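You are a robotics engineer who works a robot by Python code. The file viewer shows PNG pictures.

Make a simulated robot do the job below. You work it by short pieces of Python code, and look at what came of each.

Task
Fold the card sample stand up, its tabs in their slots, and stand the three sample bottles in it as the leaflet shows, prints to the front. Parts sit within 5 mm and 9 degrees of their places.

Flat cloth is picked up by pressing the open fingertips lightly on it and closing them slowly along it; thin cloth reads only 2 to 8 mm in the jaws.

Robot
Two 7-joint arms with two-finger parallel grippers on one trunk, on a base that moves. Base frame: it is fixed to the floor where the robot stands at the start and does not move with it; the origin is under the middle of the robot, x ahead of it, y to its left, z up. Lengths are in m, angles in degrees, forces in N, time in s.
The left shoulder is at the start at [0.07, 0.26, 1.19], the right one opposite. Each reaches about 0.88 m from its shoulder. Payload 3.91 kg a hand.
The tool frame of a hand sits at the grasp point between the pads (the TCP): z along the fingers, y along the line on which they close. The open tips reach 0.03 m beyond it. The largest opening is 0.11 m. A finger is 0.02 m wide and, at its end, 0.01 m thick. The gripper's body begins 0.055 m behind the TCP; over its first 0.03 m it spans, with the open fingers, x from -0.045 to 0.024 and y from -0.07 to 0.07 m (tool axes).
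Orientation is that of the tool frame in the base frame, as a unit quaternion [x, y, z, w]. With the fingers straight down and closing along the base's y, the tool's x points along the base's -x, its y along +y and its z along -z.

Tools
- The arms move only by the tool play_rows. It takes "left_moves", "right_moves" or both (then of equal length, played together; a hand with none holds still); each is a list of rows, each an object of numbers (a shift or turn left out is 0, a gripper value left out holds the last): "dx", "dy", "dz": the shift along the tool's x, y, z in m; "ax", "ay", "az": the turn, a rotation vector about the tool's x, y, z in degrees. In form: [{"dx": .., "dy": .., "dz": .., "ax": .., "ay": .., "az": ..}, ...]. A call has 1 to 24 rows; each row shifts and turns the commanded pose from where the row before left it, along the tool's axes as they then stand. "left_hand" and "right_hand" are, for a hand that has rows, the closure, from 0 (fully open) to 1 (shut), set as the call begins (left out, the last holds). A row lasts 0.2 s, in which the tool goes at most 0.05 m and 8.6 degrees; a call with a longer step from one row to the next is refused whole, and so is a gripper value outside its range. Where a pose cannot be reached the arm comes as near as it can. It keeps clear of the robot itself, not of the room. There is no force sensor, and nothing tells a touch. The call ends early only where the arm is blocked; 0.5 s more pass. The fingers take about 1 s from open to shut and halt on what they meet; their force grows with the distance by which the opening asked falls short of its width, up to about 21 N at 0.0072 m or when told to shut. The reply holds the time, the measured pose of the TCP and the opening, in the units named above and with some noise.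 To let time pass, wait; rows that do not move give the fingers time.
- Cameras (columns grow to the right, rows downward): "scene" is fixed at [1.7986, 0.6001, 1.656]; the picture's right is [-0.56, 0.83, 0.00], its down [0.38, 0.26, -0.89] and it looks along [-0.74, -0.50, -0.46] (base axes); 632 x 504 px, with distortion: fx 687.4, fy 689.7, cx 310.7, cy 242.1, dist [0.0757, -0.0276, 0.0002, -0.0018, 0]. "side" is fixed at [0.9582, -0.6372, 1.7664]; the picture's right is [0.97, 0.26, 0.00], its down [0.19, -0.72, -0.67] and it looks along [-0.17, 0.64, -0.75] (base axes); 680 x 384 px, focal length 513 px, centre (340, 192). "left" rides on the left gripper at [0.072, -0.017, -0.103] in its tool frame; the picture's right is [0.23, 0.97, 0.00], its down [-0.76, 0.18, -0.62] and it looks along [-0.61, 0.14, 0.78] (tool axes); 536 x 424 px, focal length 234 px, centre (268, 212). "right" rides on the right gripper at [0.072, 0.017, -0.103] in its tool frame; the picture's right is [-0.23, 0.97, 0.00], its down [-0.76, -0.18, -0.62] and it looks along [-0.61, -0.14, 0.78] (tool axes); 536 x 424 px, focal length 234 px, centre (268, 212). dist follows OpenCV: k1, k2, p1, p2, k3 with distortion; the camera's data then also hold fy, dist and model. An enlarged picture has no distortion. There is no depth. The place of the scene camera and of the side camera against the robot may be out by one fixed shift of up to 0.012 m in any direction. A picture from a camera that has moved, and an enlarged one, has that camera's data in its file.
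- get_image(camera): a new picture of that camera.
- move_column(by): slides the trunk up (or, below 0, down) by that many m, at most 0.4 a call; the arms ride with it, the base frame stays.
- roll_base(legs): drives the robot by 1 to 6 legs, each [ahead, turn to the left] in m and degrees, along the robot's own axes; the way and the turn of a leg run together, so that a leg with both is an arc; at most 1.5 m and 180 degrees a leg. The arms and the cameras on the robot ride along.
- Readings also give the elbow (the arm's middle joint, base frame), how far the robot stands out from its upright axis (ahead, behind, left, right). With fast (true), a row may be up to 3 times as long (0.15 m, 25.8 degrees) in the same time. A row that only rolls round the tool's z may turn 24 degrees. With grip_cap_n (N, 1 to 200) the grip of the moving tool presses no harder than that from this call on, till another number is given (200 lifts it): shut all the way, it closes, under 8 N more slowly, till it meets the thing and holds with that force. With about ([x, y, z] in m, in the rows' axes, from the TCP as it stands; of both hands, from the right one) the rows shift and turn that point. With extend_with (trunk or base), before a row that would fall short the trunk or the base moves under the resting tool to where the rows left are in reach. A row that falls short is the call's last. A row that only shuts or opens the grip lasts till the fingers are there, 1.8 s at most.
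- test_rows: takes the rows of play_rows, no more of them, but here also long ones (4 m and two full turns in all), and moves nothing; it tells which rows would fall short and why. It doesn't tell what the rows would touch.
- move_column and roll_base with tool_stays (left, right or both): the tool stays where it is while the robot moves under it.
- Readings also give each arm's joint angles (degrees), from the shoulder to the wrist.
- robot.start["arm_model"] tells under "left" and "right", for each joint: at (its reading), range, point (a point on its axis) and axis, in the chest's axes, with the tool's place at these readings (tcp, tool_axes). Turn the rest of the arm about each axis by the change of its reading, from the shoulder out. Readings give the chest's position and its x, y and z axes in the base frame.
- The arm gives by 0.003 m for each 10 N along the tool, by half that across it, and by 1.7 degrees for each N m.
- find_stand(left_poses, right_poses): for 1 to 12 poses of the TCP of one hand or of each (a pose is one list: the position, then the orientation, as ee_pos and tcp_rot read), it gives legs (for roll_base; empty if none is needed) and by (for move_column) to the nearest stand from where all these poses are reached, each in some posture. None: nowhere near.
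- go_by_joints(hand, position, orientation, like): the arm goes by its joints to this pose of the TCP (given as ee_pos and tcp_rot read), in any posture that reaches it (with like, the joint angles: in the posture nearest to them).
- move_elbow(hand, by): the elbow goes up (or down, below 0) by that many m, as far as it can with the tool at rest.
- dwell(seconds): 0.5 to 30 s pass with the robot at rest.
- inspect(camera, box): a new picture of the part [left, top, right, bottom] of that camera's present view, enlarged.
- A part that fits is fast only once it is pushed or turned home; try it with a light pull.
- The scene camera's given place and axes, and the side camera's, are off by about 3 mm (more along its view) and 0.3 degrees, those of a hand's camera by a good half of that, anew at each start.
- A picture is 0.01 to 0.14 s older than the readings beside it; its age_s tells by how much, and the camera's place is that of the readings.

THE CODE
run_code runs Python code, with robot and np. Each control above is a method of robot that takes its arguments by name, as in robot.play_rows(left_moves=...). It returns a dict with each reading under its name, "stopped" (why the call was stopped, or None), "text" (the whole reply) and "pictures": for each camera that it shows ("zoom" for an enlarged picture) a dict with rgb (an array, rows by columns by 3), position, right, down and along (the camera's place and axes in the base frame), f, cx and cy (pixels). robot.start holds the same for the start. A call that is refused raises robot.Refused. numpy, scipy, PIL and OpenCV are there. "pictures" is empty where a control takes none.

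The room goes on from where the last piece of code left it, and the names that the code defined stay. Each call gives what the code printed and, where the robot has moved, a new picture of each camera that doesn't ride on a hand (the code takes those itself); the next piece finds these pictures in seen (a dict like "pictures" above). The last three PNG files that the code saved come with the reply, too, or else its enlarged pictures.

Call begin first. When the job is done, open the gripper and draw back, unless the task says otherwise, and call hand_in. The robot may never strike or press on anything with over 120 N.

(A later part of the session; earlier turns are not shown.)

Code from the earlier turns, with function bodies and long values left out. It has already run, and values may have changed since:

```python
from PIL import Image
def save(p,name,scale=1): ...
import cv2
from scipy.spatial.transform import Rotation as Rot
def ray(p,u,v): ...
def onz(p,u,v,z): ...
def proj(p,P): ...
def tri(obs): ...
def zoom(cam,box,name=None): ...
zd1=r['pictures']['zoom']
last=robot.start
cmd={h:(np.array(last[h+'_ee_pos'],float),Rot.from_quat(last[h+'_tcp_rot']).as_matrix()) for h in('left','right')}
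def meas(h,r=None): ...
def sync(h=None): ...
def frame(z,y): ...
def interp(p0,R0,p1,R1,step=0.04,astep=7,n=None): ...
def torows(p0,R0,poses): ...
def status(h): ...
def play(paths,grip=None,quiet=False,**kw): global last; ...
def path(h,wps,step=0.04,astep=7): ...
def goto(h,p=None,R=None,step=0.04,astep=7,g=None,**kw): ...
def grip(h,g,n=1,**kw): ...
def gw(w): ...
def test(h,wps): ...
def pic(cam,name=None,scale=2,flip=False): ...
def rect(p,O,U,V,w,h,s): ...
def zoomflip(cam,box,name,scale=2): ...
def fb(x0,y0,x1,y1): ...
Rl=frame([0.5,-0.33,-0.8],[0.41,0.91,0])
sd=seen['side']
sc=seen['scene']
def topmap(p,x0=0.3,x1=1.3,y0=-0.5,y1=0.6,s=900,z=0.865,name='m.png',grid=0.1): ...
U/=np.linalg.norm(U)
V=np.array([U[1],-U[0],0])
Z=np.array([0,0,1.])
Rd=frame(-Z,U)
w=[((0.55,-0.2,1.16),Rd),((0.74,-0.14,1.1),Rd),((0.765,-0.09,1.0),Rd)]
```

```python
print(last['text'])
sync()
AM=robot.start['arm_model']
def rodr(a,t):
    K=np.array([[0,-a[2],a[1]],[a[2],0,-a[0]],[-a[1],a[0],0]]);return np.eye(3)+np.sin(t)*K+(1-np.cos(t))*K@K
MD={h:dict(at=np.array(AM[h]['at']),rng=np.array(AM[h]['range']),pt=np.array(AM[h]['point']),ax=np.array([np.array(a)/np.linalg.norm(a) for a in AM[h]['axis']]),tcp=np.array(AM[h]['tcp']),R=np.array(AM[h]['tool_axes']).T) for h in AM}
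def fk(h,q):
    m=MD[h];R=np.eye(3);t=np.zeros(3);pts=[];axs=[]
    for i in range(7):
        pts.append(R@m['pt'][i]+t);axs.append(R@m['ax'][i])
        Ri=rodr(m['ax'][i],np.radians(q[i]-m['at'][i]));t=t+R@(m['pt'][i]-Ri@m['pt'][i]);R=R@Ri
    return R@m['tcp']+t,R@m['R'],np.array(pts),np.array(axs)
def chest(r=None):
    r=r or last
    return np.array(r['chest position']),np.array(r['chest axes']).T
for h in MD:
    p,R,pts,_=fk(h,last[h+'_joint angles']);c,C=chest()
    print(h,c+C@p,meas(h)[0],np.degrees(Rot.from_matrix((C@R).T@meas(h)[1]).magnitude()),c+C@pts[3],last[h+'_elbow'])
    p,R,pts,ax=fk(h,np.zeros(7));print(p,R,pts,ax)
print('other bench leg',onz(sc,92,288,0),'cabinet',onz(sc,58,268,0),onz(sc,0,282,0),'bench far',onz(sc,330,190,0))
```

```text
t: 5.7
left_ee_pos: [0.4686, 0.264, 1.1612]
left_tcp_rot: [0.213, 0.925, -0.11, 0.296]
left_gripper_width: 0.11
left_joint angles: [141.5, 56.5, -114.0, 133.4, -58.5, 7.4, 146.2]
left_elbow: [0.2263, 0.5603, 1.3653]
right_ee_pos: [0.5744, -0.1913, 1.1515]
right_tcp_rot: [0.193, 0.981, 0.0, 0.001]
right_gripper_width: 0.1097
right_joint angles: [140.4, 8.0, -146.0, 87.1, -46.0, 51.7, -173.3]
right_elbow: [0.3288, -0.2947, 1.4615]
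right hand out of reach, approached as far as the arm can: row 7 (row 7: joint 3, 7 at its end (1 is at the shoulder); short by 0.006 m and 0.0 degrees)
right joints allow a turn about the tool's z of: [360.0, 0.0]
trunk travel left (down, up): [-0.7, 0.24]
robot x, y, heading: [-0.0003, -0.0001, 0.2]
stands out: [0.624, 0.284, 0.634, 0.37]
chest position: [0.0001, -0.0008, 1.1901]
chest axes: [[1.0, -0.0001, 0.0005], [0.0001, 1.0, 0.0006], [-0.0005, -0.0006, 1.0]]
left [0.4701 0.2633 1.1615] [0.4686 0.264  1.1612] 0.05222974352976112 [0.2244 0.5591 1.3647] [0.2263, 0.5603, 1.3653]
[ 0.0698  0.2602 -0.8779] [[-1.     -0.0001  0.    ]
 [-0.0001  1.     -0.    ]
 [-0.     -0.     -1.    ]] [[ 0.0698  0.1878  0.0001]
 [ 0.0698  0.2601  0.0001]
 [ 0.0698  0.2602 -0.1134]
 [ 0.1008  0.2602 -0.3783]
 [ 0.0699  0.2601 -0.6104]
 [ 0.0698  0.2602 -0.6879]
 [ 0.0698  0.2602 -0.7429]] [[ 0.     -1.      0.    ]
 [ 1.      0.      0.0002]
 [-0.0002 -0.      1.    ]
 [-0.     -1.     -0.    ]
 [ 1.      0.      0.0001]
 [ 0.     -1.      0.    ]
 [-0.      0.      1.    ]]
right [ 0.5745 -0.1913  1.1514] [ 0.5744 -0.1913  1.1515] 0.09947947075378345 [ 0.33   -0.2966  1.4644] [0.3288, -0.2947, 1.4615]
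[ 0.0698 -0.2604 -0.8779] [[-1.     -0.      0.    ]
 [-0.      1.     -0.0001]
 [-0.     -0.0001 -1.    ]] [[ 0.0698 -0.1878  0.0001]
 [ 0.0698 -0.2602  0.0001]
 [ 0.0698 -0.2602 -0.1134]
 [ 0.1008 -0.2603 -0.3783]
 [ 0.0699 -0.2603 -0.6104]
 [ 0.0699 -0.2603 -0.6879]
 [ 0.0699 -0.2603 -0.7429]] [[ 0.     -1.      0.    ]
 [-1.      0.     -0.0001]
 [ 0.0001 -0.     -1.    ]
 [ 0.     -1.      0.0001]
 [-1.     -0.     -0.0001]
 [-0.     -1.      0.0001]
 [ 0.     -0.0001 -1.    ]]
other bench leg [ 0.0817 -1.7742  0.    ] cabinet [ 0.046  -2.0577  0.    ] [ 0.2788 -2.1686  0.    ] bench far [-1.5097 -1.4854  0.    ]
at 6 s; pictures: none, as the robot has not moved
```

```python
import time
ZT=0.864
O=np.array([0.6258,-0.0878,ZT])
def W(u,v,z): return O+u*U+v*V+z*Z
def Wd(u,v,z): return u*U+v*V+z*Z
def Cf(P): d=np.asarray(P)-O; return np.stack([d@U,d@V,d@Z],-1)
def ik(h,p,R,q0,it=40,pull=0.0):
    m=MD[h];q=np.array(q0,float);lo,hi=m['rng'][:,0]+1,m['rng'][:,1]-1
    for k in range(it):
        pp,RR,pts,ax=fk(h,q)
        E=R@RR.T;w=cv2.Rodrigues(E)[0][:,0]
        e=np.r_[p-pp,w*0.3]
        if np.linalg.norm(e)<2e-4 and (k>8 or pull==0): return q,True
        J=np.vstack([np.cross(ax,pp-pts).T,ax.T*0.3])
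        Ji=J.T@np.linalg.inv(J@J.T+1e-4*np.eye(6))
        dq=Ji@e
        if pull:
            x=(q-(lo+hi)/2)/((hi-lo)/2);dq+=(np.eye(7)-Ji@J)@(-pull*x**5)
        s=np.max(np.abs(dq));dq*=min(1,0.4/s) if s>0 else 1
        q=np.clip(q+np.degrees(dq),lo,hi)
    return q,np.linalg.norm(e)<1e-3
def segd(a,b,c,d):
    t=np.linspace(0,1,12)[:,None];P=a+(b-a)*t;e=d-c
    s=np.clip((P-c)@e/(e@e),0,1);return np.min(np.linalg.norm(P-(c+s[:,None]*e),axis=1))
LT0=np.array([0.5947,0.0328,1.127]);LT1=np.array([0.7662,0.4159,1.126]);LB0=np.array([0.4616,0.0903,.866])
OBS={'post':(np.array([1.02,-0.22,0.8]),np.array([1.02,-0.22,2.2]),0.035),'lecttop':(LT0,LT1,0.005),'lectside':(LT0,LB0,0.005),
'pink':(np.array([0.9603,-0.1257,.88]),np.array([0.9603,-0.1257,.98]),0.022),'teal':(np.array([1.0176,-0.0116,.88]),np.array([1.0176,-0.0116,.98]),0.022),'black':(np.array([0.8423,0.2266,.88]),np.array([0.8423,0.2266,.98]),0.022)}
def caps(h,q,c,C):
    p,R,pts,_=fk(h,q);p=c+C@p;R=C@R;pts=c+pts@C.T;T=lambda *a:p+R@np.array(a);s=1 if h=='right' else -1
    return {'upper':(pts[1],pts[3],0.065),'fore':(pts[3],pts[4],0.058),'wrist':(pts[4],pts[5],0.058),'neck':(pts[5],T(0,0,-0.11),0.05),
    'body':(T(-0.01,-0.045,-0.09),T(-0.01,0.045,-0.09),0.042),'cam':(T(0.04,0.01*s,-0.125),T(0.08,0.02*s,-0.115),0.03)}
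def clear(h,q,c,C,skip=()):
    best=(9,'')
    for k,(a,b,r) in caps(h,q,c,C).items():
        for n,(e,f,rr) in OBS.items():
            if n in skip: continue
            d=segd(a,b,e,f)-r-rr
            if d<best[0]: best=(d,k+'-'+n)
    return best
def margin(h,q): m=MD[h]['rng'];return float(np.min(np.minimum(q-m[:,0],m[:,1]-q)))
def stand(u,v,dh,z):
    c=W(u,v,0);c[2]=z;a=np.arctan2(U[1],U[0])+np.radians(dh);return c,rodr(Z,a)
rng=np.random.default_rng(0)
SEEDS=[[60,30,-60,90,-30,20,0],[110,30,-100,100,-70,30,0],[30,30,-20,90,0,-60,0],[70,70,-80,90,-60,-20,0],[20,20,0,80,0,-70,0]]
def sols(h,p,R,c,C):
    out=[]
    for s in SEEDS:
        q,ok=ik(h,C.T@(p-c),C.T@R,s,pull=0.15)
        if ok: out.append(q)
    return out
def lean(au=0,av=0,cam=(1,0)):
    """tool down, camera side toward cam (u,v); then wrist leaned toward +u by au, +v by av"""
    x=Wd(cam[0],cam[1],0);x=x/np.linalg.norm(x);R=np.stack([x,np.cross(-Z,x),-Z],1)
    return rodr(np.cross(Z,V),np.radians(av))@rodr(np.cross(Z,U),np.radians(au))@R
def tip(P,R,d=0.03): return np.array(P)-d*R[:,2]
keys={'R nearleg0':('right',W(-0.01,0.165,0),lean(-30)),'R nearleg1':('right',W(0.018,0.165,0.02),lean(45)),
'R farleg0':('right',W(0.235,0.165,0),lean(10)),'R farleg1':('right',W(0.205,0.165,0.02),lean(-50)),
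'R farleg face':('right',W(0.205,0.165,0.01),lean(0,0,(0,1))),
'R top0':('right',W(0.018,0.18,0.01),lean(0,25,(0,1))),'R top1':('right',W(0.018,0.11,0.05),lean(0,-50,(0,1))),
'R top0 far':('right',W(0.205,0.18,0.01),lean(0,25,(0,1))),'R top1 far':('right',W(0.205,0.11,0.05),lean(0,-30,(0,1))),
'L hold':('left',W(0.15,0.05,0),lean(0,0)),'L hold2':('left',W(0.03,0.04,0),lean(-10,-25)),
'R pink':('right',W(0.092,0.324,0.08),lean()),'R teal':('right',W(0.219,0.334,0.08),lean()),'L black':('left',W(0.373,0.081,0.08),lean()),'R hole':('right',W(0.165,0.045,0.14),lean())}
t0=time.time()
for st in [(-0.39,0.03,0,1.3),(-0.39,-0.05,-20,1.3),(-0.39,-0.05,-20,1.42),(-0.39,0.03,0,1.42)]:
    c,C=stand(*st);print(st)
    for k,(h,P,R) in keys.items():
        S=sols(h,tip(P,R),R,c,C)
        if not S: print('  ',k,'NONE');continue
        q=max(S,key=lambda q:margin(h,q));d=clear(h,q,c,C,skip=k.split()[1:2])
        print('  ',k,round(margin(h,q)),np.round(q),round(d[0],3),d[1])
print(time.time()-t0)
```

```text
(-0.39, 0.03, 0, 1.3)
   R nearleg0 12 [  10.   26.  -54.  132.  -11. -100. -112.] 0.129 cam-pink
   R nearleg1 12 [  86.    2. -132.   67.  -72.   52.  -32.] 0.034 upper-post
   R farleg0 8 [  57.  -15.  -16.   27.   65. -100.  135.] 0.058 cam-black
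   R farleg1 39 [  66.   27. -101.  105.  -39.  -72.  -43.] -0.07 fore-post
   R farleg face 16 [  85.   10. -110.   66.  -68.    4.   58.] -0.007 upper-post
   R top0 26 [ 72.  43. -99. 118. -52. -13.  66.] -0.066 fore-post
   R top1 NONE
   R top0 far 29 [ 78.  27. -99.  72. -55.  12.  46.] -0.08 fore-post
   R top1 far NONE
   L hold 14 [  82.   -9. -109.   61.  -70.    2.  -19.] 0.015 fore-lecttop
   L hold2 32 [  72.   17. -105.  112.  -49.  -33.   -7.] 0.016 fore-lectside
   R pink 16 [  98.   40. -116.  110.  -68.   -1.  -22.] -0.078 fore-post
   R teal 17 [  96.   28. -118.   74.  -67.   12.  -43.] -0.069 upper-post
   L black NONE
   R hole 16 [ 103.   -3. -115.   77.  -68.   18.  -10.] 0.026 body-lecttop
(-0.39, -0.05, -20, 1.3)
   R nearleg0 16 [  80.   10. -119.  122.  -68.  -55.   -1.] 0.013 upper-post
   R nearleg1 NONE
   R farleg0 NONE
   R farleg1 40 [ 55.  17. -84.  90. -17. -57. -92.] 0.051 body-pink
   R farleg face 7 [ 60. -16. -14.  26. -57. -85. -33.] 0.051 cam-teal
   R top0 28 [  76.   26. -101.   97.  -56.    2.   48.] -0.007 fore-post
   R top1 NONE
   R top0 far 15 [  81.   -8. -127.   28.  -48.   47.   34.] -0.012 cam-teal
   R top1 far NONE
   L hold 19 [  86.    8. -114.   79.  -65.    0.    2.] 0.02 fore-lecttop
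   L hold2 24 [  72.   24. -106.  120.  -53.  -44.   13.] -0.005 fore-lectside
   R pink 19 [  97.   18. -118.   83.  -65.   10.  -45.] -0.038 fore-post
   R teal 10 [  74.   -3.   -9.   12.  -59.  -81. -136.] -0.028 fore-post
   L black NONE
   R hole NONE
(-0.39, -0.05, -20, 1.42)
   R nearleg0 40 [  50.   23. -104.  104.  -31.  -63.  -64.] 0.11 fore-post
   R nearleg1 NONE
   R farleg0 NONE
   R farleg1 34 [  48.   11.  -95.   70.    3.  -43. -101.] 0.051 body-pink
   R farleg face NONE
   R top0 35 [  64.   21. -102.   79.  -49.    1.   33.] 0.0 fore-post
   R top1 NONE
   R top0 far NONE
   R top1 far NONE
   L hold 25 [  71.    3. -114.   58.  -59.   -4.  -12.] 0.031 fore-lecttop
   L hold2 42 [ 44.  28. -89. 102. -37. -47. -28.] 0.006 fore-lectside
   R pink 24 [  82.   15. -117.   69.  -60.    3.  -53.] -0.037 fore-post
   R teal NONE
   L black NONE
   R hole NONE
(-0.39, 0.03, 0, 1.42)
   R nearleg0 31 [  30.   32.  -97.  113.   20.  -81. -103.] 0.084 fore-post
   R nearleg1 NONE
   R farleg0 NONE
   R farleg1 47 [  43.   24.  -96.   86.   20.  -61. -102.] 0.004 fore-post
   R farleg face 22 [  70.    3. -110.   43.  -62.    1.   43.] 0.035 upper-post
   R top0 43 [  57.   39. -100.  100.  -41.  -15.   48.] -0.054 fore-post
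   R top1 NONE
   R top0 far 36 [  66.   19. -101.   51.  -48.   15.   33.] -0.065 upper-post
   R top1 far 8 [ 50. -15. -42.  30. -18. -96. -36.] 0.011 wrist-lecttop
   L hold 9 [ 57. -14. -68.  25. -68. -39. -65.] -0.001 fore-lecttop
   L hold2 42 [ 48.  19. -92.  94. -41. -36. -39.] 0.023 fore-lectside
   R pink 23 [  80.   38. -114.   97.  -61.  -11.  -32.] -0.076 fore-post
   R teal 24 [  81.   24. -116.   60.  -60.    7.  -50.] -0.093 upper-post
   L black NONE
   R hole 18 [  88.   -4. -115.   67.  -66.    7.  -16.] 0.026 body-lecttop
3.367156744003296
at 6 s; pictures: none, as the robot has not moved
```

```python
keys={'R nearleg0':('right',W(-0.01,0.165,0),lean(-30)),'R nearleg1':('right',W(0.018,0.165,0.02),lean(25)),'R nearleg face':('right',W(0.018,0.165,0.01),lean(15,0,(0,1))),
'R farleg0':('right',W(0.235,0.165,0),lean(0)),'R farleg1':('right',W(0.205,0.165,0.02),lean(-50)),
'R farleg face':('right',W(0.205,0.165,0.01),lean(0,0,(0,1))),
'R top0':('right',W(0.018,0.18,0.01),lean(0,25,(0,1))),'R top1':('right',W(0.018,0.11,0.05),lean(0,-30,(0,1))),
'R top0 far':('right',W(0.205,0.18,0.01),lean(0,25,(0,1))),'R top1 far':('right',W(0.205,0.11,0.05),lean(0,-20,(0,1))),
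'L hold':('left',W(0.15,0.05,0),lean(0,0)),'L hold2':('left',W(0.03,0.04,0),lean(-15,-25)),'L hold3':('left',W(0.1,0.1,0),lean(-25,-25)),
'L top1':('left',W(0.018,0.1,0.05),lean(0,-60,(0,1))),
'R pink':('right',W(0.092,0.324,0.08),lean()),'R teal':('right',W(0.219,0.334,0.08),lean()),'R black':('right',W(0.373,0.081,0.08),lean(-30)),'R hole':('right',W(0.165,0.045,0.14),lean())}
for st in [(-0.385,-0.1,0,1.25),(-0.385,-0.1,0,1.35),(-0.385,-0.15,0,1.3),(-0.385,-0.08,10,1.3)]:
    c,C=stand(*st);print(st)
    for k,(h,P,R) in keys.items():
        S=sols(h,tip(P,R),R,c,C)
        if not S: print('  ',k,'NONE');continue
        q=max(S,key=lambda q:margin(h,q));d=clear(h,q,c,C,skip=k.split()[1:2])
        print('  ',k,round(margin(h,q)),np.round(q),round(d[0],3),d[1])
```

```text
(-0.385, -0.1, 0, 1.25)
   R nearleg0 NONE
   R nearleg1 13 [  96.   32. -120.  104.  -71.   22.  -22.] -0.023 upper-post
   R nearleg face 12 [  93.   37. -115.  113.  -72.    8.   74.] -0.044 upper-post
   R farleg0 19 [  92.   22. -118.   68.  -65.   12.  -42.] 0.038 upper-post
   R farleg1 28 [ 45.  48. -65. 116. -33. -66. -76.] 0.016 fore-post
   R farleg face 14 [  92.   27. -112.   79.  -70.    6.   52.] 0.007 upper-post
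   R top0 23 [  79.   63. -100.  121.  -55.    0.   54.] -0.018 fore-post
   R top1 7 [ 104.   -0. -129.  119.  -77.    7.  111.] 0.041 wrist-lecttop
   R top0 far 25 [  84.   41. -102.   75.  -59.   20.   37.] -0.051 upper-post
   R top1 far 5 [  99.    5. -124.   73.  -79.   10.   65.] 0.031 wrist-lecttop
   L hold NONE
   L hold2 19 [ 74.  -4. -97. 102. -65. -37.   9.] 0.032 fore-lectside
   L hold3 11 [ 69. -12. -92.  83. -60. -45.  -6.] 0.006 fore-lectside
   L top1 33 [  60.   10.  -89.  101.  -28.  -16. -116.] 0.008 wrist-lectside
   R pink 10 [ 107.   57. -118.  106.  -74.    5.  -42.] -0.056 fore-post
   R teal 14 [ 103.   39. -122.   69.  -70.   18.  -60.] -0.049 upper-post
   R black 30 [  94.   15. -112.   64.  -54.  -11.  -40.] 0.086 upper-post
   R hole 15 [ 110.   16. -116.   94.  -69.   18.  -13.] 0.026 body-lecttop
(-0.385, -0.1, 0, 1.35)
   R nearleg0 15 [ 20.  49. -58. 129. -58. -73. -54.] 0.106 fore-post
   R nearleg1 15 [  82.   29. -119.   91.  -69.   14.  -29.] -0.006 upper-post
   R nearleg face 16 [  79.   34. -114.  101.  -68.   -1.   66.] -0.031 upper-post
   R farleg0 24 [  80.   18. -117.   55.  -60.    9.  -49.] 0.06 body-teal
   R farleg1 41 [  56.   45. -104.  103.    8.  -58.  -87.] 0.007 fore-post
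   R farleg face 20 [  79.   24. -109.   67.  -64.   -0.   44.] 0.026 upper-post
   R top0 35 [  65.   58. -100.  109.  -45.   -4.   42.] -0.02 fore-post
   R top1 5 [  89.   -1. -132.  106.  -79.   -3.  107.] 0.031 wrist-lecttop
   R top0 far 31 [  73.   36. -102.   62.  -53.   20.   29.] -0.033 upper-post
   R top1 far 7 [  85.    4. -121.   60.  -77.    1.   59.] 0.034 wrist-lecttop
   L hold NONE
   L hold2 23 [ 55.  -0. -93.  91. -53. -46. -19.] 0.027 fore-lectside
   L hold3 15 [ 39.  -8. -72.  74. -31. -60. -64.] 0.032 fore-lectside
   L top1 31 [  53.    8.  -96.   88.  -17.   -8. -127.] 0.015 wrist-lectside
   R pink 18 [  90.   55. -115.   99.  -66.   -4.  -47.] -0.062 fore-post
   R teal 21 [  90.   37. -119.   62.  -63.   13.  -62.] -0.047 upper-post
   R black 36 [  80.   14. -104.   54.  -48.  -18.  -52.] 0.086 body-lecttop
   R hole 17 [  98.   16. -115.   90.  -67.    8.  -16.] 0.026 body-lecttop
(-0.385, -0.15, 0, 1.3)
   R nearleg0 7 [  60.   60. -103.  137.  -50.  -66.  -35.] 0.06 upper-post
   R nearleg1 12 [  90.   36. -121.   97.  -72.   17.  -32.] 0.004 upper-post
   R nearleg face 13 [  86.   42. -115.  106.  -71.    3.   63.] -0.015 upper-post
   R farleg0 22 [  86.   25. -117.   62.  -62.   10.  -50.] 0.06 body-teal
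   R farleg1 34 [ 38.  53. -69. 110.  -9. -55. -95.] 0.051 body-pink
   R farleg face 17 [  85.   31. -111.   73.  -67.    3.   43.] 0.034 upper-post
   R top0 33 [  72.   66. -101.  111.  -50.    3.   41.] -0.001 fore-post
   R top1 6 [  97.    7. -132.  117.  -78.   -3.  108.] 0.032 wrist-lecttop
   R top0 far 27 [  79.   41. -103.   65.  -57.   24.   27.] -0.013 cam-teal
   R top1 far 6 [  93.   11. -123.   72.  -78.    2.   60.] 0.034 wrist-lecttop
   L hold NONE
   L hold2 14 [ 63.  -9. -93.  87. -60. -42.  -6.] 0.029 fore-lectside
   L hold3 6 [ 41. -17. -67.  70. -35. -65. -65.] 0.03 fore-lectside
   L top1 25 [  56.    2.  -92.   88.  -24.  -13. -122.] 0.012 wrist-lectside
   R pink 14 [  99.   60. -117.   98.  -70.    2.  -53.] -0.041 fore-post
   R teal 17 [  96.   40. -122.   59.  -67.   18.  -69.] -0.012 upper-post
   R black 35 [  89.   20. -112.   63.  -48.  -12.  -46.] 0.086 body-lecttop
   R hole 16 [ 105.   23. -116.   95.  -68.   12.  -18.] 0.026 body-lecttop
(-0.385, -0.08, 10, 1.3)
   R nearleg0 2 [  56.   60. -122.  142.    9.  -84.  -74.] -0.014 upper-post
   R nearleg1 14 [  87.   44. -117.  109.  -70.   13.  -18.] -0.032 upper-post
   R nearleg face 14 [  84.   47. -114.  117.  -70.   -1.   77.] -0.053 upper-post
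   R farleg0 21 [  86.   36. -115.   78.  -63.    3.  -37.] 0.02 upper-post
   R farleg1 26 [  31.   57.  -71.  118.    9.  -67. -101.] 0.005 fore-post
   R farleg face 17 [  85.   40. -110.   87.  -67.   -3.   57.] -0.006 upper-post
   R top0 21 [ 42.  72. -68. 123. -56.  -8.  49.] -0.031 fore-post
   R top1 6 [  96.    7. -131.  121.  -78.    0.  120.] 0.035 wrist-lecttop
   R top0 far 32 [  76.   55. -100.   84.  -52.   14.   40.] -0.083 upper-post
   R top1 far 6 [  94.   18. -123.   82.  -78.    3.   74.] 0.034 wrist-lecttop
   L hold NONE
   L hold2 15 [ 62.  -8. -93.  91. -60. -40. -15.] 0.033 fore-lectside
   L hold3 7 [ 40. -16. -68.  73. -42. -62. -65.] 0.031 fore-lectside
   L top1 24 [  58.    1.  -95.   88.  -26.   -5. -124.] 0.017 wrist-lectside
   R pink 10 [  99.   71. -115.  113.  -74.   -4.  -39.] -0.076 fore-post
   R teal 15 [  98.   56. -118.   81.  -69.    8.  -55.] -0.086 fore-post
   R black 32 [  90.   29. -112.   75.  -52.  -20.  -35.] 0.069 upper-post
   R hole 15 [ 105.   28. -116.  104.  -69.    9.   -6.] 0.026 body-lecttop
at 6 s; pictures: none, as the robot has not moved
```

```python
keys={'L nearleg0':('left',W(-0.01,0.165,0),lean(-25)),'L nearleg1':('left',W(0.018,0.165,0.02),lean(30)),'L nearleg face':('left',W(0.018,0.165,0.01),lean(25,0,(0,1))),
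'L farleg0':('left',W(0.235,0.165,0),lean(10)),'L farleg1':('left',W(0.205,0.165,0.02),lean(-40)),
'L farleg face':('left',W(0.205,0.165,0.01),lean(0,0,(0,1))),'L farleg face1':('left',W(0.205,0.165,0.01),lean(-30,0,(0,1))),
'L top0':('left',W(0.018,0.18,0.01),lean(0,25,(0,1))),'L top1':('left',W(0.018,0.1,0.05),lean(0,-75,(0,1))),
'L back0':('left',W(0.018,0.1,0.055),lean(0,30,(0,1))),'L back1':('left',W(0.018,0.025,0.015),lean(0,-60,(0,1))),
'R hold':('right',W(0.008,0.065,0),lean(-55,0,(1,0))),'R hold2':('right',W(0.03,0.1,0),lean(-55,0,(1,0))),
'L pink':('left',W(0.092,0.324,0.08),lean()),'L teal':('left',W(0.219,0.334,0.08),lean()),'L black':('left',W(0.373,0.081,0.08),lean()),'L hole':('left',W(0.165,0.045,0.14),lean())}
for st in [(-0.385,-0.2,-60,1.3),(-0.385,-0.1,-50,1.3),(-0.385,-0.1,-70,1.3),(-0.385,0.0,-45,1.3),(-0.385,-0.1,-50,1.4)]:
    c,C=stand(*st);print(st)
    for k,(h,P,R) in keys.items():
        S=sols(h,tip(P,R),R,c,C)
        if not S: print('  ',k,'NONE');continue
        q=max(S,key=lambda q:margin(h,q));d=clear(h,q,c,C,skip=k.split()[1:2])
        print('  ',k,round(margin(h,q)),np.round(q),round(d[0],3),d[1])
```

```text
(-0.385, -0.2, -60, 1.3)
   L nearleg0 7 [  88.   -2. -126.   92.  -77.  -13.   67.] 0.127 upper-lecttop
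   L nearleg1 25 [  80.   30. -105.   79.  -59.   24.   21.] 0.039 upper-lecttop
   L nearleg face 30 [  84.   28. -112.   82.  -54.   21.  -64.] 0.029 cam-pink
   L farleg0 19 [  83.   24. -118.   41.  -65.   28.   -8.] 0.021 cam-black
   L farleg1 9 [  33.   18.  -28.   87.  -40. -106.  -63.] -0.042 upper-lectside
   L farleg face 25 [  89.   28. -122.   67.  -59.   12.  -77.] 0.045 cam-teal
   L farleg face1 14 [  89.   18. -127.   79.  -70.  -19.  -55.] 0.05 cam-pink
   L top0 9 [  88.   -7. -138.   51.  -74.   39.  -66.] 0.003 cam-pink
   L top1 23 [  26.   56.  -93.  121.   45.  -19. -145.] 0.005 fore-lectside
   L back0 10 [  96.    5. -131.   80.  -74.   33.  -52.] 0.049 cam-pink
   L back1 15 [  23.   64.  -95.  129.   40.  -28. -144.] 0.02 wrist-lectside
   R hold 27 [  32.    4.  -78.   95.  -10.  -46. -138.] 0.22 cam-lectside
   R hold2 26 [  45.    3.  -87.   89.  -11.  -39. -123.] 0.18 body-pink
   L pink 14 [ 72.  -3.  -6.  16. -68. -84. -48.] -0.005 body-post
   L teal NONE
   L black 14 [  92.   36. -121.   41.  -70.   23.  -21.] 0.073 body-lecttop
   L hole 10 [ 106.   48. -115.  109.  -74.    6.   30.] 0.026 body-lecttop
(-0.385, -0.1, -50, 1.3)
   L nearleg0 7 [  89.   -7. -128.  105.  -77.  -18.   76.] 0.134 body-pink
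   L nearleg1 25 [  80.   29. -105.   89.  -59.   20.   21.] 0.038 upper-lecttop
   L nearleg face 29 [  83.   27. -111.   92.  -55.   16.  -65.] 0.029 cam-pink
   L farleg0 19 [  84.   26. -115.   56.  -65.   20.   -6.] 0.022 cam-black
   L farleg1 8 [  28.   17.  -31.   97.  -39. -107.  -69.] -0.024 upper-lectside
   L farleg face 25 [  90.   27. -121.   78.  -59.    6.  -77.] 0.045 cam-teal
   L farleg face1 14 [  90.   16. -128.   91.  -70.  -25.  -52.] 0.05 cam-pink
   L top0 11 [  90.   -4. -130.   72.  -73.   27.  -57.] 0.003 cam-pink
   L top1 20 [  25.   59.  -96.  124.   40.  -12. -146.] 0.015 wrist-lectside
   L back0 11 [  96.    4. -128.   94.  -73.   26.  -46.] 0.049 cam-pink
   L back1 14 [  25.   68. -100.  130.   35.  -19. -146.] 0.021 wrist-lectside
   R hold 26 [  35.    3.  -98.  102.   22.  -58. -143.] 0.22 cam-lectside
   R hold2 27 [  41.    4.  -96.   99.   10.  -55. -129.] 0.18 body-pink
   L pink 14 [  93.    0. -116.   55.  -70.   17.   17.] -0.005 body-post
   L teal 16 [ 71.  -2.  -2.  18. -45. -88. -83.] 0.076 upper-lecttop
   L black 14 [  93.   35. -119.   51.  -70.   19.  -21.] 0.073 body-lecttop
   L hole 10 [ 106.   47. -115.  116.  -74.    4.   27.] 0.026 body-lecttop
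(-0.385, -0.1, -70, 1.3)
   L nearleg0 6 [  89.    8. -135.  124.  -78.  -23.   99.] 0.096 upper-post
   L nearleg1 29 [  75.   60. -102.  110.  -55.   11.   27.] 0.045 upper-lecttop
   L nearleg face 30 [  78.   58. -107.  112.  -54.    6.  -60.] 0.029 cam-pink
   L farleg0 21 [  82.   62. -110.   84.  -63.    9.    2.] 0.022 cam-black
   L farleg1 4 [   6.   22.    2.  115.  -44. -111.  -72.] 0.007 upper-lectside
   L farleg face 21 [  88.   61. -116.   99.  -63.   -5.  -73.] 0.045 cam-teal
   L farleg face1 8 [  90.   44. -130.  111.  -76.  -34.  -37.] 0.05 cam-pink
   L top0 12 [  90.   27. -125.   99.  -72.   14.  -41.] 0.003 cam-pink
   L top1 15 [ -12.   67.  -78.  129.   61.   -2. -154.] 0.014 fore-lectside
   L back0 10 [  94.   33. -125.  116.  -74.   15.  -32.] 0.049 cam-pink
   L back1 12 [ -14.   73.  -87.  132.   64.   -7. -155.] 0.021 wrist-lectside
   R hold 10 [  46.  -13. -109.   90.   -0.  -49. -118.] 0.22 cam-lectside
   R hold2 10 [  49.  -13. -107.   85.   -5.  -43. -113.] 0.18 body-pink
   L pink 14 [  95.   35. -113.   88.  -70.    5.   34.] -0.005 body-post
   L teal 14 [  94.   37. -116.   63.  -70.   13.    8.] 0.08 body-pink
   L black 11 [  97.   73. -114.   76.  -73.    6.  -17.] 0.073 body-lecttop
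   L hole 11 [-30. 114.   9. 133. -59.  -0.  31.] 0.026 body-lecttop
(-0.385, 0.0, -45, 1.3)
   L nearleg0 6 [  89.   -9. -134.  122.  -78.  -25.   89.] 0.13 upper-post
   L nearleg1 24 [  79.   36. -106.  102.  -60.   15.   20.] 0.037 upper-lecttop
   L nearleg face 27 [  82.   34. -111.  105.  -57.   10.  -66.] 0.029 cam-pink
   L farleg0 19 [  85.   34. -113.   72.  -65.   13.   -5.] 0.022 cam-black
   L farleg1 8 [  19.   21.  -26.  110.  -39. -107.  -75.] 0.005 upper-lectside
   L farleg face 23 [  90.   35. -119.   91.  -61.   -0.  -79.] 0.045 cam-teal
   L farleg face1 12 [  90.   22. -129.  105.  -72.  -33.  -48.] 0.05 cam-pink
   L top0 12 [  91.    3. -127.   93.  -72.   16.  -48.] 0.003 cam-pink
   L top1 18 [  24.   67. -102.  126.   41.   -0. -148.] 0.02 wrist-lectside
   L back0 11 [  96.   10. -127.  111.  -73.   17.  -40.] 0.049 cam-pink
   L back1 15 [  24.   76. -107.  129.   36.   -6. -148.] 0.021 wrist-lectside
   R hold 14 [  35.   -9. -115.   96.   52.  -66. -152.] 0.22 cam-lectside
   R hold2 19 [  34.   -4. -104.   96.   38.  -62. -149.] 0.18 body-pink
   L pink 15 [  95.   10. -113.   81.  -69.    8.   27.] -0.005 body-post
   L teal 14 [  92.    8. -118.   48.  -70.   20.   -1.] 0.08 body-pink
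   L black 14 [  95.   43. -118.   63.  -70.   14.  -23.] 0.073 body-lecttop
   L hole 9 [ 107.   55. -115.  125.  -75.    2.   23.] 0.026 body-lecttop
(-0.385, -0.1, -50, 1.4)
   L nearleg0 9 [  16.    6.  -43.   95.  -36. -106.  -54.] 0.074 upper-lectside
   L nearleg1 28 [  70.   24. -107.   74.  -56.   18.   10.] 0.053 body-pink
   L nearleg face 33 [  72.   23. -114.   78.  -50.   14.  -74.] 0.029 cam-pink
   L farleg0 25 [  72.   16. -118.   33.  -59.   26.  -14.] 0.021 cam-black
   L farleg1 25 [ 35.  22. -52.  80. -47. -90. -41.] -0.056 fore-lectside
   L farleg face 26 [  78.   23. -121.   63.  -53.    5.  -84.] 0.045 cam-teal
   L farleg face1 21 [  76.   15. -125.   75.  -63.  -31.  -62.] 0.05 cam-pink
   L top0 12 [  75.   -9. -133.   50.  -72.   23.  -67.] 0.003 cam-pink
   L top1 32 [  24.   50. -102.  104.   47.   -2. -140.] 0.02 wrist-lectside
   L back0 11 [  83.    2. -130.   79.  -73.   18.  -54.] 0.049 cam-pink
   L back1 31 [  22.   58. -103.  110.   39.  -10. -141.] 0.021 wrist-lectside
   R hold 24 [  31.    1. -103.   83.   24.  -42. -138.] 0.22 cam-lectside
   R hold2 25 [  34.    2. -100.   80.   17.  -39. -133.] 0.18 body-pink
   L pink 18 [  81.   -4. -117.   39.  -66.   14.    8.] -0.005 body-post
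   L teal NONE
   L black 22 [  80.   30. -118.   37.  -62.   20.  -26.] 0.073 body-lecttop
   L hole 16 [  90.   46. -113.  109.  -68.   -7.   22.] 0.026 body-lecttop
at 6 s; pictures: none, as the robot has not moved
```

```python
def play(paths,grip=None,quiet=False,**kw):
    global last
    n=max(len(v) for v in paths.values())
    paths={h:list(v)+[v[-1]]*(n-len(v)) for h,v in paths.items()}
    for i in range(0,n,24):
        a=dict(kw)
        for h,v in paths.items():
            a[h+'_moves']=torows(*cmd[h],v[i:i+24])
            if grip and h in grip and i==0: a[h+'_hand']=float(grip[h])
        last=robot.play_rows(**a)
        for h,v in paths.items(): cmd[h]=v[i:i+24][-1]
        odd=[l for l in last['text'].split('\n') if l.split(':')[0] not in robot.start and 'joints allow' not in l]
        if odd: print('NOTE',odd)
        if last['stopped'] or any('out of reach' in l or 'short' in l for l in odd):
            print('STOPPED',last['stopped'])
            for h in paths: status(h);sync(h)
            return False
    if not quiet:
        for h in paths: status(h)
    return True
def byj(h,p,R,like=None):
    global last
    a=dict(hand=h,position=[float(x) for x in p],orientation=[float(x) for x in Rot.from_matrix(R).as_quat()])
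    if like is not None: a['like']=[float(x) for x in like]
    last=robot.go_by_joints(**a);cmd[h]=(np.array(p,float),R)
    if last['stopped']: print('STOPPED',last['text']);status(h);sync(h)
    else: status(h)
def fkw(h,q):
    c,C=chest();p,R,_,_=fk(h,q);return c+C@p,C@R
last=robot.move_column(by=0.17);sync();print(last['chest position'])
qr=[25,20,-75,115,0,-55,-110];ql=[95,30,-108,115,-65,-5,30]
print(fkw('right',qr),fkw('left',ql))
```

```text
[0.0003, 0.0006, 1.3572]
(array([0.4002, 0.0576, 0.9485]), array([[ 0.7341,  0.4338,  0.5224],
       [ 0.0282, -0.7881,  0.6148],
       [ 0.6785, -0.4366, -0.5908]])) (array([0.4729, 0.1638, 1.0486]), array([[ 0.8036,  0.5921,  0.0597],
       [ 0.5936, -0.7902, -0.1526],
       [-0.0431,  0.1581, -0.9865]]))
at 8 s; pictures: scene, side
```

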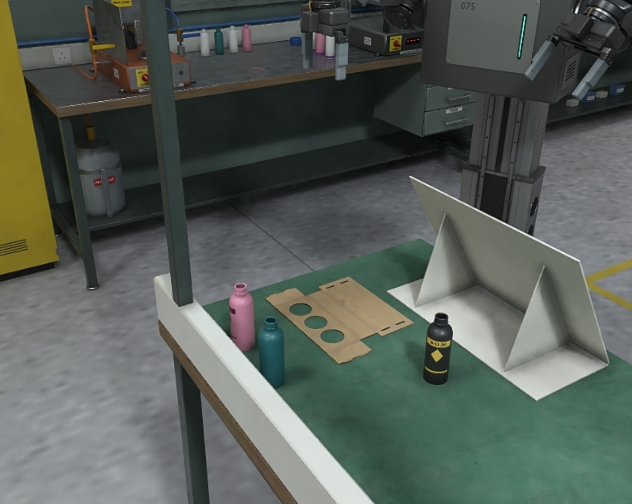

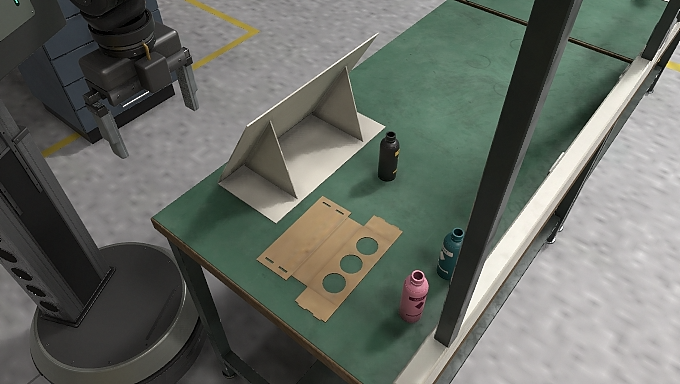

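```python
def fromzx(z,x):
    z=np.array(z,float);z/=np.linalg.norm(z);x=np.array(x,float);x-=z*(x@z);x/=np.linalg.norm(x)
    return np.stack([x,np.cross(z,x),z],1)
c,C=chest()
Rr=fromzx([0.7,0.2,-0.6],[0,0,1]);pr_=np.array([0.46,-0.28,1.12])
S=sols('right',pr_,Rr,c,C);print(np.round(S))
qr=max(S,key=lambda q:margin('right',q))
Rl=fromzx([0.1,0,-1],[1,0.3,0]);pl_=np.array([0.46,0.24,1.25])
S=sols('left',pl_,Rl,c,C);print(np.round(S))
ql=max(S,key=lambda q:margin('left',q))
byj('right',pr_,Rr,qr)
byj('left',pl_,Rl,ql)
print(last['text'])
```

```text
[]
Traceback (most recent call last):
  File "code15", line 8, in <module>
    qr=max(S,key=lambda q:margin('right',q))
ValueError: max() iterable argument is empty
at 8 s; pictures: none, as the robot has not moved
```

```python
Rr=fromzx([0.6,0.35,-0.6],[0,0,1]);pr_=np.array([0.52,-0.25,1.08])
S=sols('right',pr_,Rr,c,C);print(np.round(S))
Rl=fromzx([0.1,0,-1],[1,0.3,0]);pl_=np.array([0.5,0.24,1.24])
S2=sols('left',pl_,Rl,c,C);print(np.round(S2))
```

```text
[[  66.   62.  -83.  127.  -33.  -36.  -82.]
 [  78.   62. -100.  127.  -26.  -36.  -81.]
 [  51.   60.  -62.  127.  -44.  -37.  -83.]
 [  65.   62.  -81.  127.  -34.  -36.  -82.]
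 [  19.  -10.   10.  127.   51. -112.   96.]]
[[ 123.   34. -109.  113.  -78.   19.    5.]
 [ 126.   33. -114.  114.  -73.   20.    5.]
 [ 121.   34. -107.  113.  -80.   18.    4.]
 [ 123.   34. -109.  113.  -78.   19.    5.]]
at 8 s; pictures: none, as the robot has not moved
```

```python
byj('right',pr_,Rr,S[0])
byj('left',pl_,Rl,S2[1])
print(last['stands out'],last['left_elbow'],last['right_elbow'])
last=robot.roll_base(legs=[[0,-90],[0.53,0]]);sync();print(last['text'])
```

```text
right t 11.5 pos [ 0.5189 -0.25    1.0791] err mm [-1.1  0.  -0.9] ang [-0.4  0.1 -0.1] w 0.1097 q [64.8, 61.9, -81.8, 127.1, -33.9, -36.7, -82.1]
left t 14.7 pos [0.5006 0.2393 1.2412] err mm [ 0.6 -0.7  1.2] ang [0. 0. 0.] w 0.11 q [125.1, 33.0, -114.0, 113.7, -73.6, 19.5, 5.1]
[0.581, 0.284, 0.517, 0.649] [0.351, 0.4431, 1.5431] [0.2588, -0.5784, 1.276]
t: 21.7
left_ee_pos: [0.2492, -1.0312, 1.2397]
left_tcp_rot: [0.805, -0.591, 0.03, 0.04]
left_gripper_width: 0.11
left_joint angles: [125.0, 33.1, -113.9, 113.7, -73.7, 19.5, 5.2]
left_elbow: [0.4505, -0.881, 1.5422]
right_ee_pos: [-0.2418, -1.054, 1.0813]
right_tcp_rot: [0.789, -0.451, 0.362, 0.208]
right_gripper_width: 0.1097
right_joint angles: [64.6, 61.9, -81.7, 127.1, -33.6, -36.9, -82.1]
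right_elbow: [-0.5744, -0.7961, 1.2753]
trunk travel left (down, up): [-0.87, 0.07]
robot x, y, heading: [0.0032, -0.5329, -89.6]
stands out: [0.578, 0.284, 0.518, 0.649]
chest position: [0.0049, -0.5314, 1.3593]
chest axes: [[0.0084, -1.0, 0.0018], [1.0, 0.0084, 0.0001], [-0.0001, 0.0018, 1.0]]
at 22 s; pictures: scene, side
```

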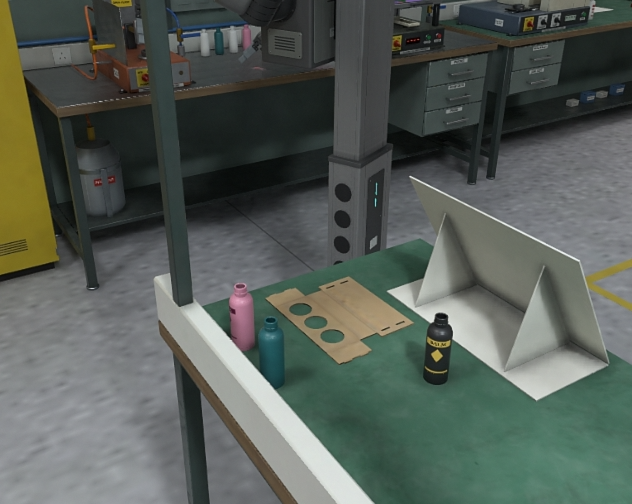

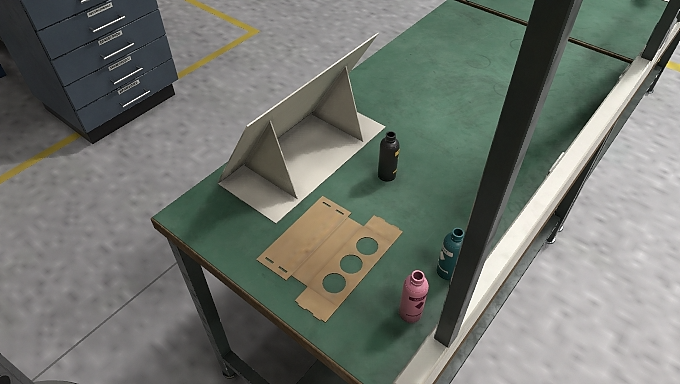

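```python
x,y,hd=last['robot x, y, heading'];T=W(-0.385,-0.1,0)
a=np.degrees(np.arctan2(T[1]-y,T[0]-x));d=np.hypot(T[1]-y,T[0]-x);print(a,d)
last=robot.roll_base(legs=[[0,float(a-hd)],[float(d),0]]);sync();print(last['text'])
p=pic('left','l.png',2);p2=pic('right','r.png',2)
```

```text
18.26369537243145 0.4044730913645631
t: 28.9
left_ee_pos: [0.7755, -0.0067, 1.241]
left_tcp_rot: [0.949, 0.311, 0.05, -0.002]
left_gripper_width: 0.11
left_joint angles: [125.0, 33.1, -113.8, 113.8, -73.8, 19.5, 5.2]
left_elbow: [0.569, 0.1355, 1.5387]
right_ee_pos: [0.9577, -0.4626, 1.0812]
right_tcp_rot: [0.825, 0.381, 0.379, -0.173]
right_gripper_width: 0.1097
right_joint angles: [64.6, 61.9, -81.6, 127.1, -33.7, -36.9, -82.1]
right_elbow: [0.8215, -0.8579, 1.2751]
trunk travel left (down, up): [-0.87, 0.07]
robot x, y, heading: [0.3856, -0.396, 19.5]
stands out: [0.578, 0.284, 0.518, 0.649]
chest position: [0.384, -0.3999, 1.3608]
chest axes: [[0.9427, 0.3336, 0.002], [-0.3336, 0.9427, 0.0001], [-0.0019, -0.0007, 1.0]]
at 29 s; pictures: scene, side, l.png, r.png
```

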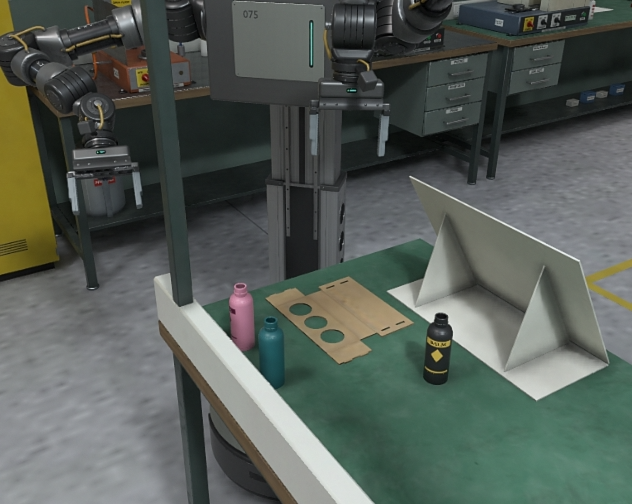

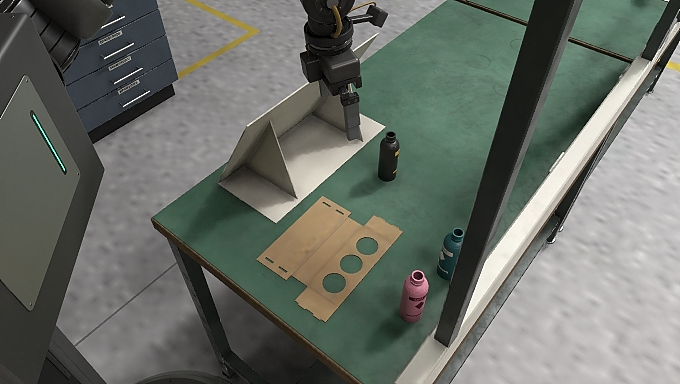

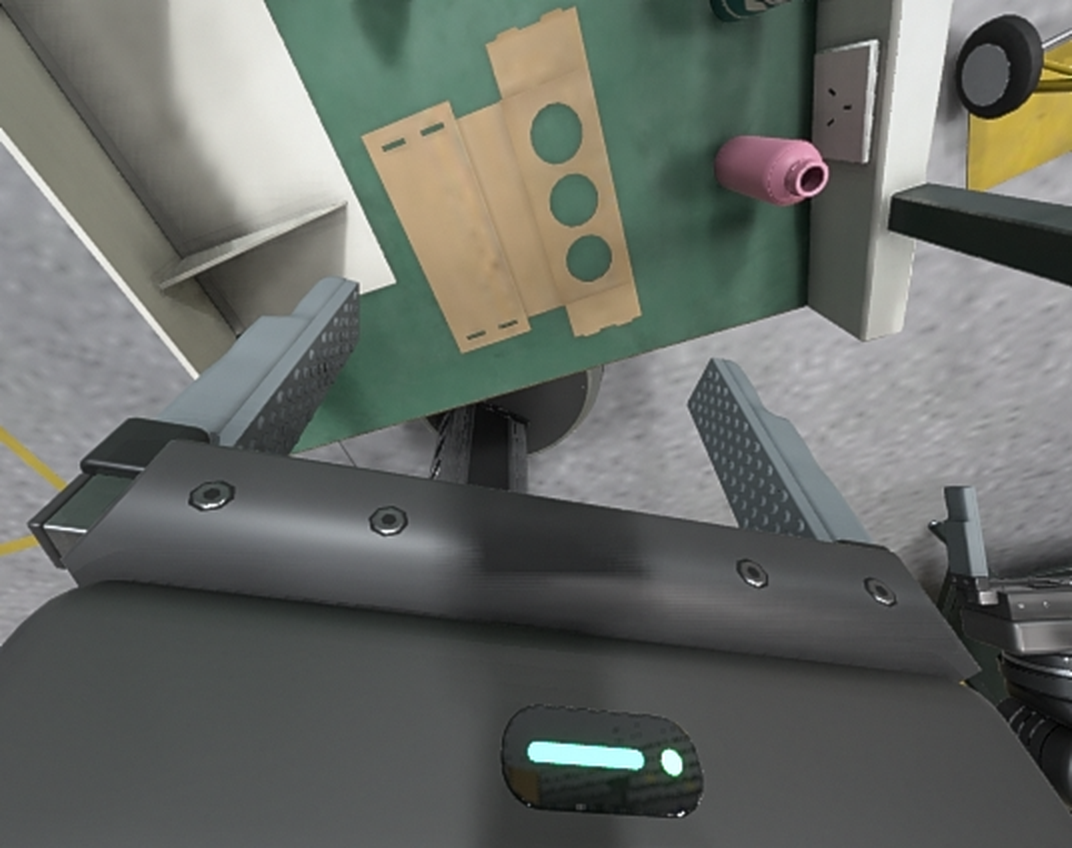

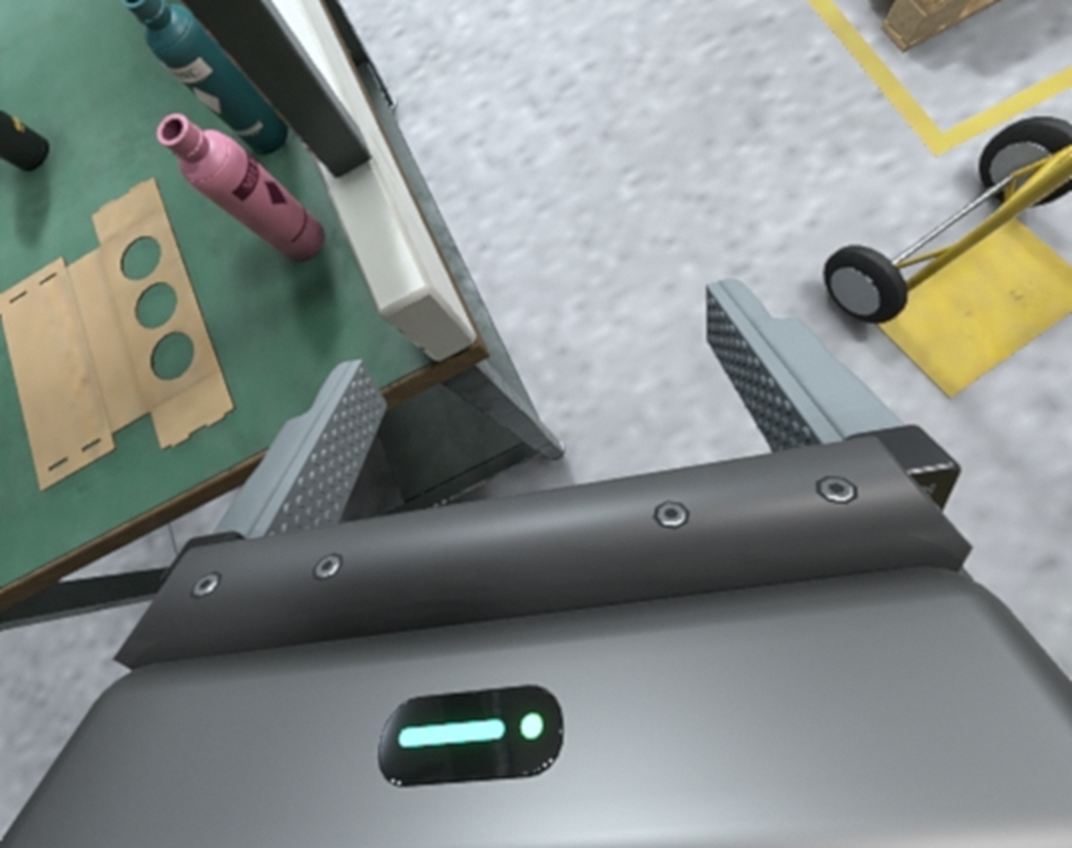

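```python
def avgpose(h,n=6):
    global last
    P=[];Q=[]
    for i in range(n):
        r=robot.get_image(camera=h)
        if h+'_ee_pos' not in r: print(r.keys());return
        P.append(r[h+'_ee_pos']);Q.append(r[h+'_tcp_rot'])
    return np.mean(P,0),Rot.from_quat(Q).mean().as_matrix(),np.std(P,0)
def simpath(h,poses,verbose=True,skip=()):
    c,C=chest();q=np.array(last[h+'_joint angles'],float);worst=(9,'');mm=999;okk=True
    for i,(p,R) in enumerate(poses):
        q,ok=ik(h,C.T@(p-c),C.T@R,q,pull=0.02,it=15)
        d=clear(h,q,c,C,skip);okk&=bool(ok)
        if d[0]<worst[0]: worst=(round(d[0],3),d[1],i)
        mm=min(mm,margin(h,q))
    if verbose: print('sim',h,'ok',okk,'margin',round(mm),'clear',worst,'qend',np.round(q))
    return okk,worst
def now():
    c,C=chest()
    for h in('left','right'): print(h,'clear',clear(h,np.array(last[h+'_joint angles']),c,C),'elbow',Cf(last[h+'_elbow']))
pa=path('left',[(W(0.06,0.13,0.30),lean()),(W(0.05,0.11,0.15),lean())])
simpath('left',pa)
play({'left':pa});now()
print(avgpose('left'),cmd['left'][0])
p=pic('left','l.png',2)
```

```text
sim left ok True margin 11 clear (np.float64(0.107), 'body-lecttop', 8) qend [  97.   23. -120.  115.  -63.   -5.   47.]
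left t 31.3 pos [ 0.7484 -0.0819  1.0131] err mm [ 1.9  1.3 -0.9] ang [-0.1  0.1 -0.1] w 0.11 q [97.4, 22.9, -120.4, 114.7, -62.1, -4.6, 47.0]
left clear (np.float64(0.1065585369285661), 'body-lecttop') elbow [ 0.1894 -0.0408  0.5253]
right clear (np.float64(0.22318149598887874), 'cam-post') elbow [-0.6384  0.4731  0.4111]
dict_keys(['stopped', 'text', 'taken', 'pictures'])
None [ 0.7465 -0.0832  1.014 ]
at 31 s; pictures: scene, side, l.png
```

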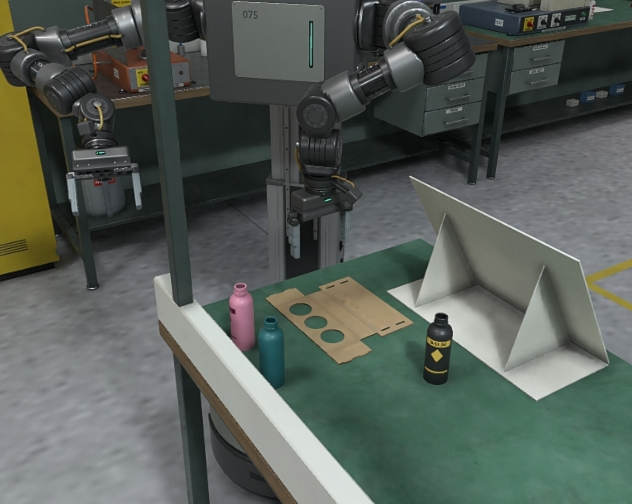

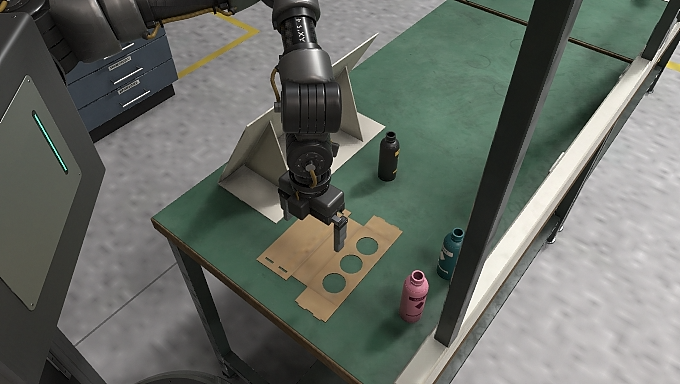

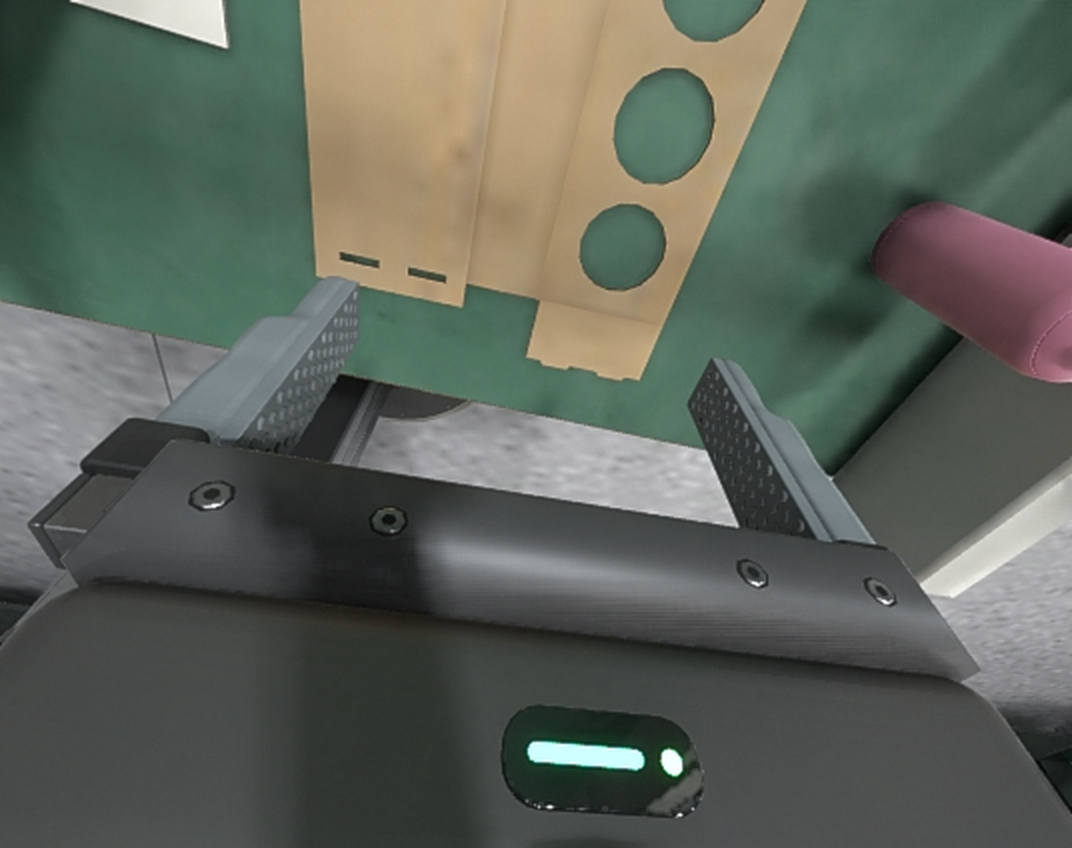

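```python
P=[];A=[]
for i in range(6):
    p=pic('left');P.append(p['position']);A.append(p['along'])
print(np.array(P),np.std(A,0))
E=[]
for i in range(6):
    last=robot.dwell(seconds=0.5);E.append(last['left_ee_pos']+last['left_tcp_rot'] if isinstance(last['left_ee_pos'],list) else np.r_[last['left_ee_pos'],last['left_tcp_rot']])
print(np.array(E),cmd['left'][0],Rot.from_matrix(cmd['left'][1]).as_quat())
def cmap(p,u0,u1,v0,v1,z=0.003,s=4000,name='m.png',grid=0.01):
    im=rect(p,W(u1,v0,z),V,-U,v1-v0,u1-u0,s).copy()
    if grid:
        ov=im.copy()
        for u in np.arange(np.ceil(u0/grid-1e-6)*grid,u1,grid):
            j=int(round((u1-u)*s));cv2.line(ov,(0,j),(im.shape[1],j),(255,255,255),1);cv2.putText(im,'%d'%round(u*1000),(2,j-2),0,0.4,(255,255,0))
        for v in np.arange(np.ceil(v0/grid-1e-6)*grid,v1,grid):
            i=int(round((v-v0)*s));cv2.line(ov,(i,0),(i,im.shape[0]),(255,255,255),1);cv2.putText(im,'%d'%round(v*1000),(i+2,12),0,0.4,(255,255,0))
        im=cv2.addWeighted(im,0.75,ov,0.25,0)
    if name: Image.fromarray(im).save(name)
    return im
z=zoom('left',[140,0,400,200]);cmap(z,-0.04,0.14,-0.015,0.22,s=5000)
cmap(zd1,-0.04,0.265,-0.015,0.22,s=3600,name='a.png')
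```

```text
[[ 0.7616 -0.0081  1.1177]
 [ 0.7616 -0.0081  1.1177]
 [ 0.7616 -0.0081  1.1177]
 [ 0.7616 -0.0081  1.1177]
 [ 0.7616 -0.0081  1.1177]
 [ 0.7616 -0.0081  1.1177]] [0. 0. 0.]
[[ 0.7486 -0.0818  1.0129  0.831   0.557  -0.001   0.    ]
 [ 0.7487 -0.0817  1.0129  0.831   0.557  -0.001   0.    ]
 [ 0.7487 -0.0817  1.013   0.831   0.557  -0.001   0.    ]
 [ 0.7487 -0.0818  1.013   0.831   0.557  -0.001   0.    ]
 [ 0.7487 -0.0818  1.013   0.831   0.557  -0.001   0.    ]
 [ 0.7487 -0.0818  1.013   0.831   0.557  -0.001   0.    ]] [ 0.7465 -0.0832  1.014 ] [0.8304 0.5572 0.     0.    ]
at 34 s; pictures: scene, side, m.png, a.png
```

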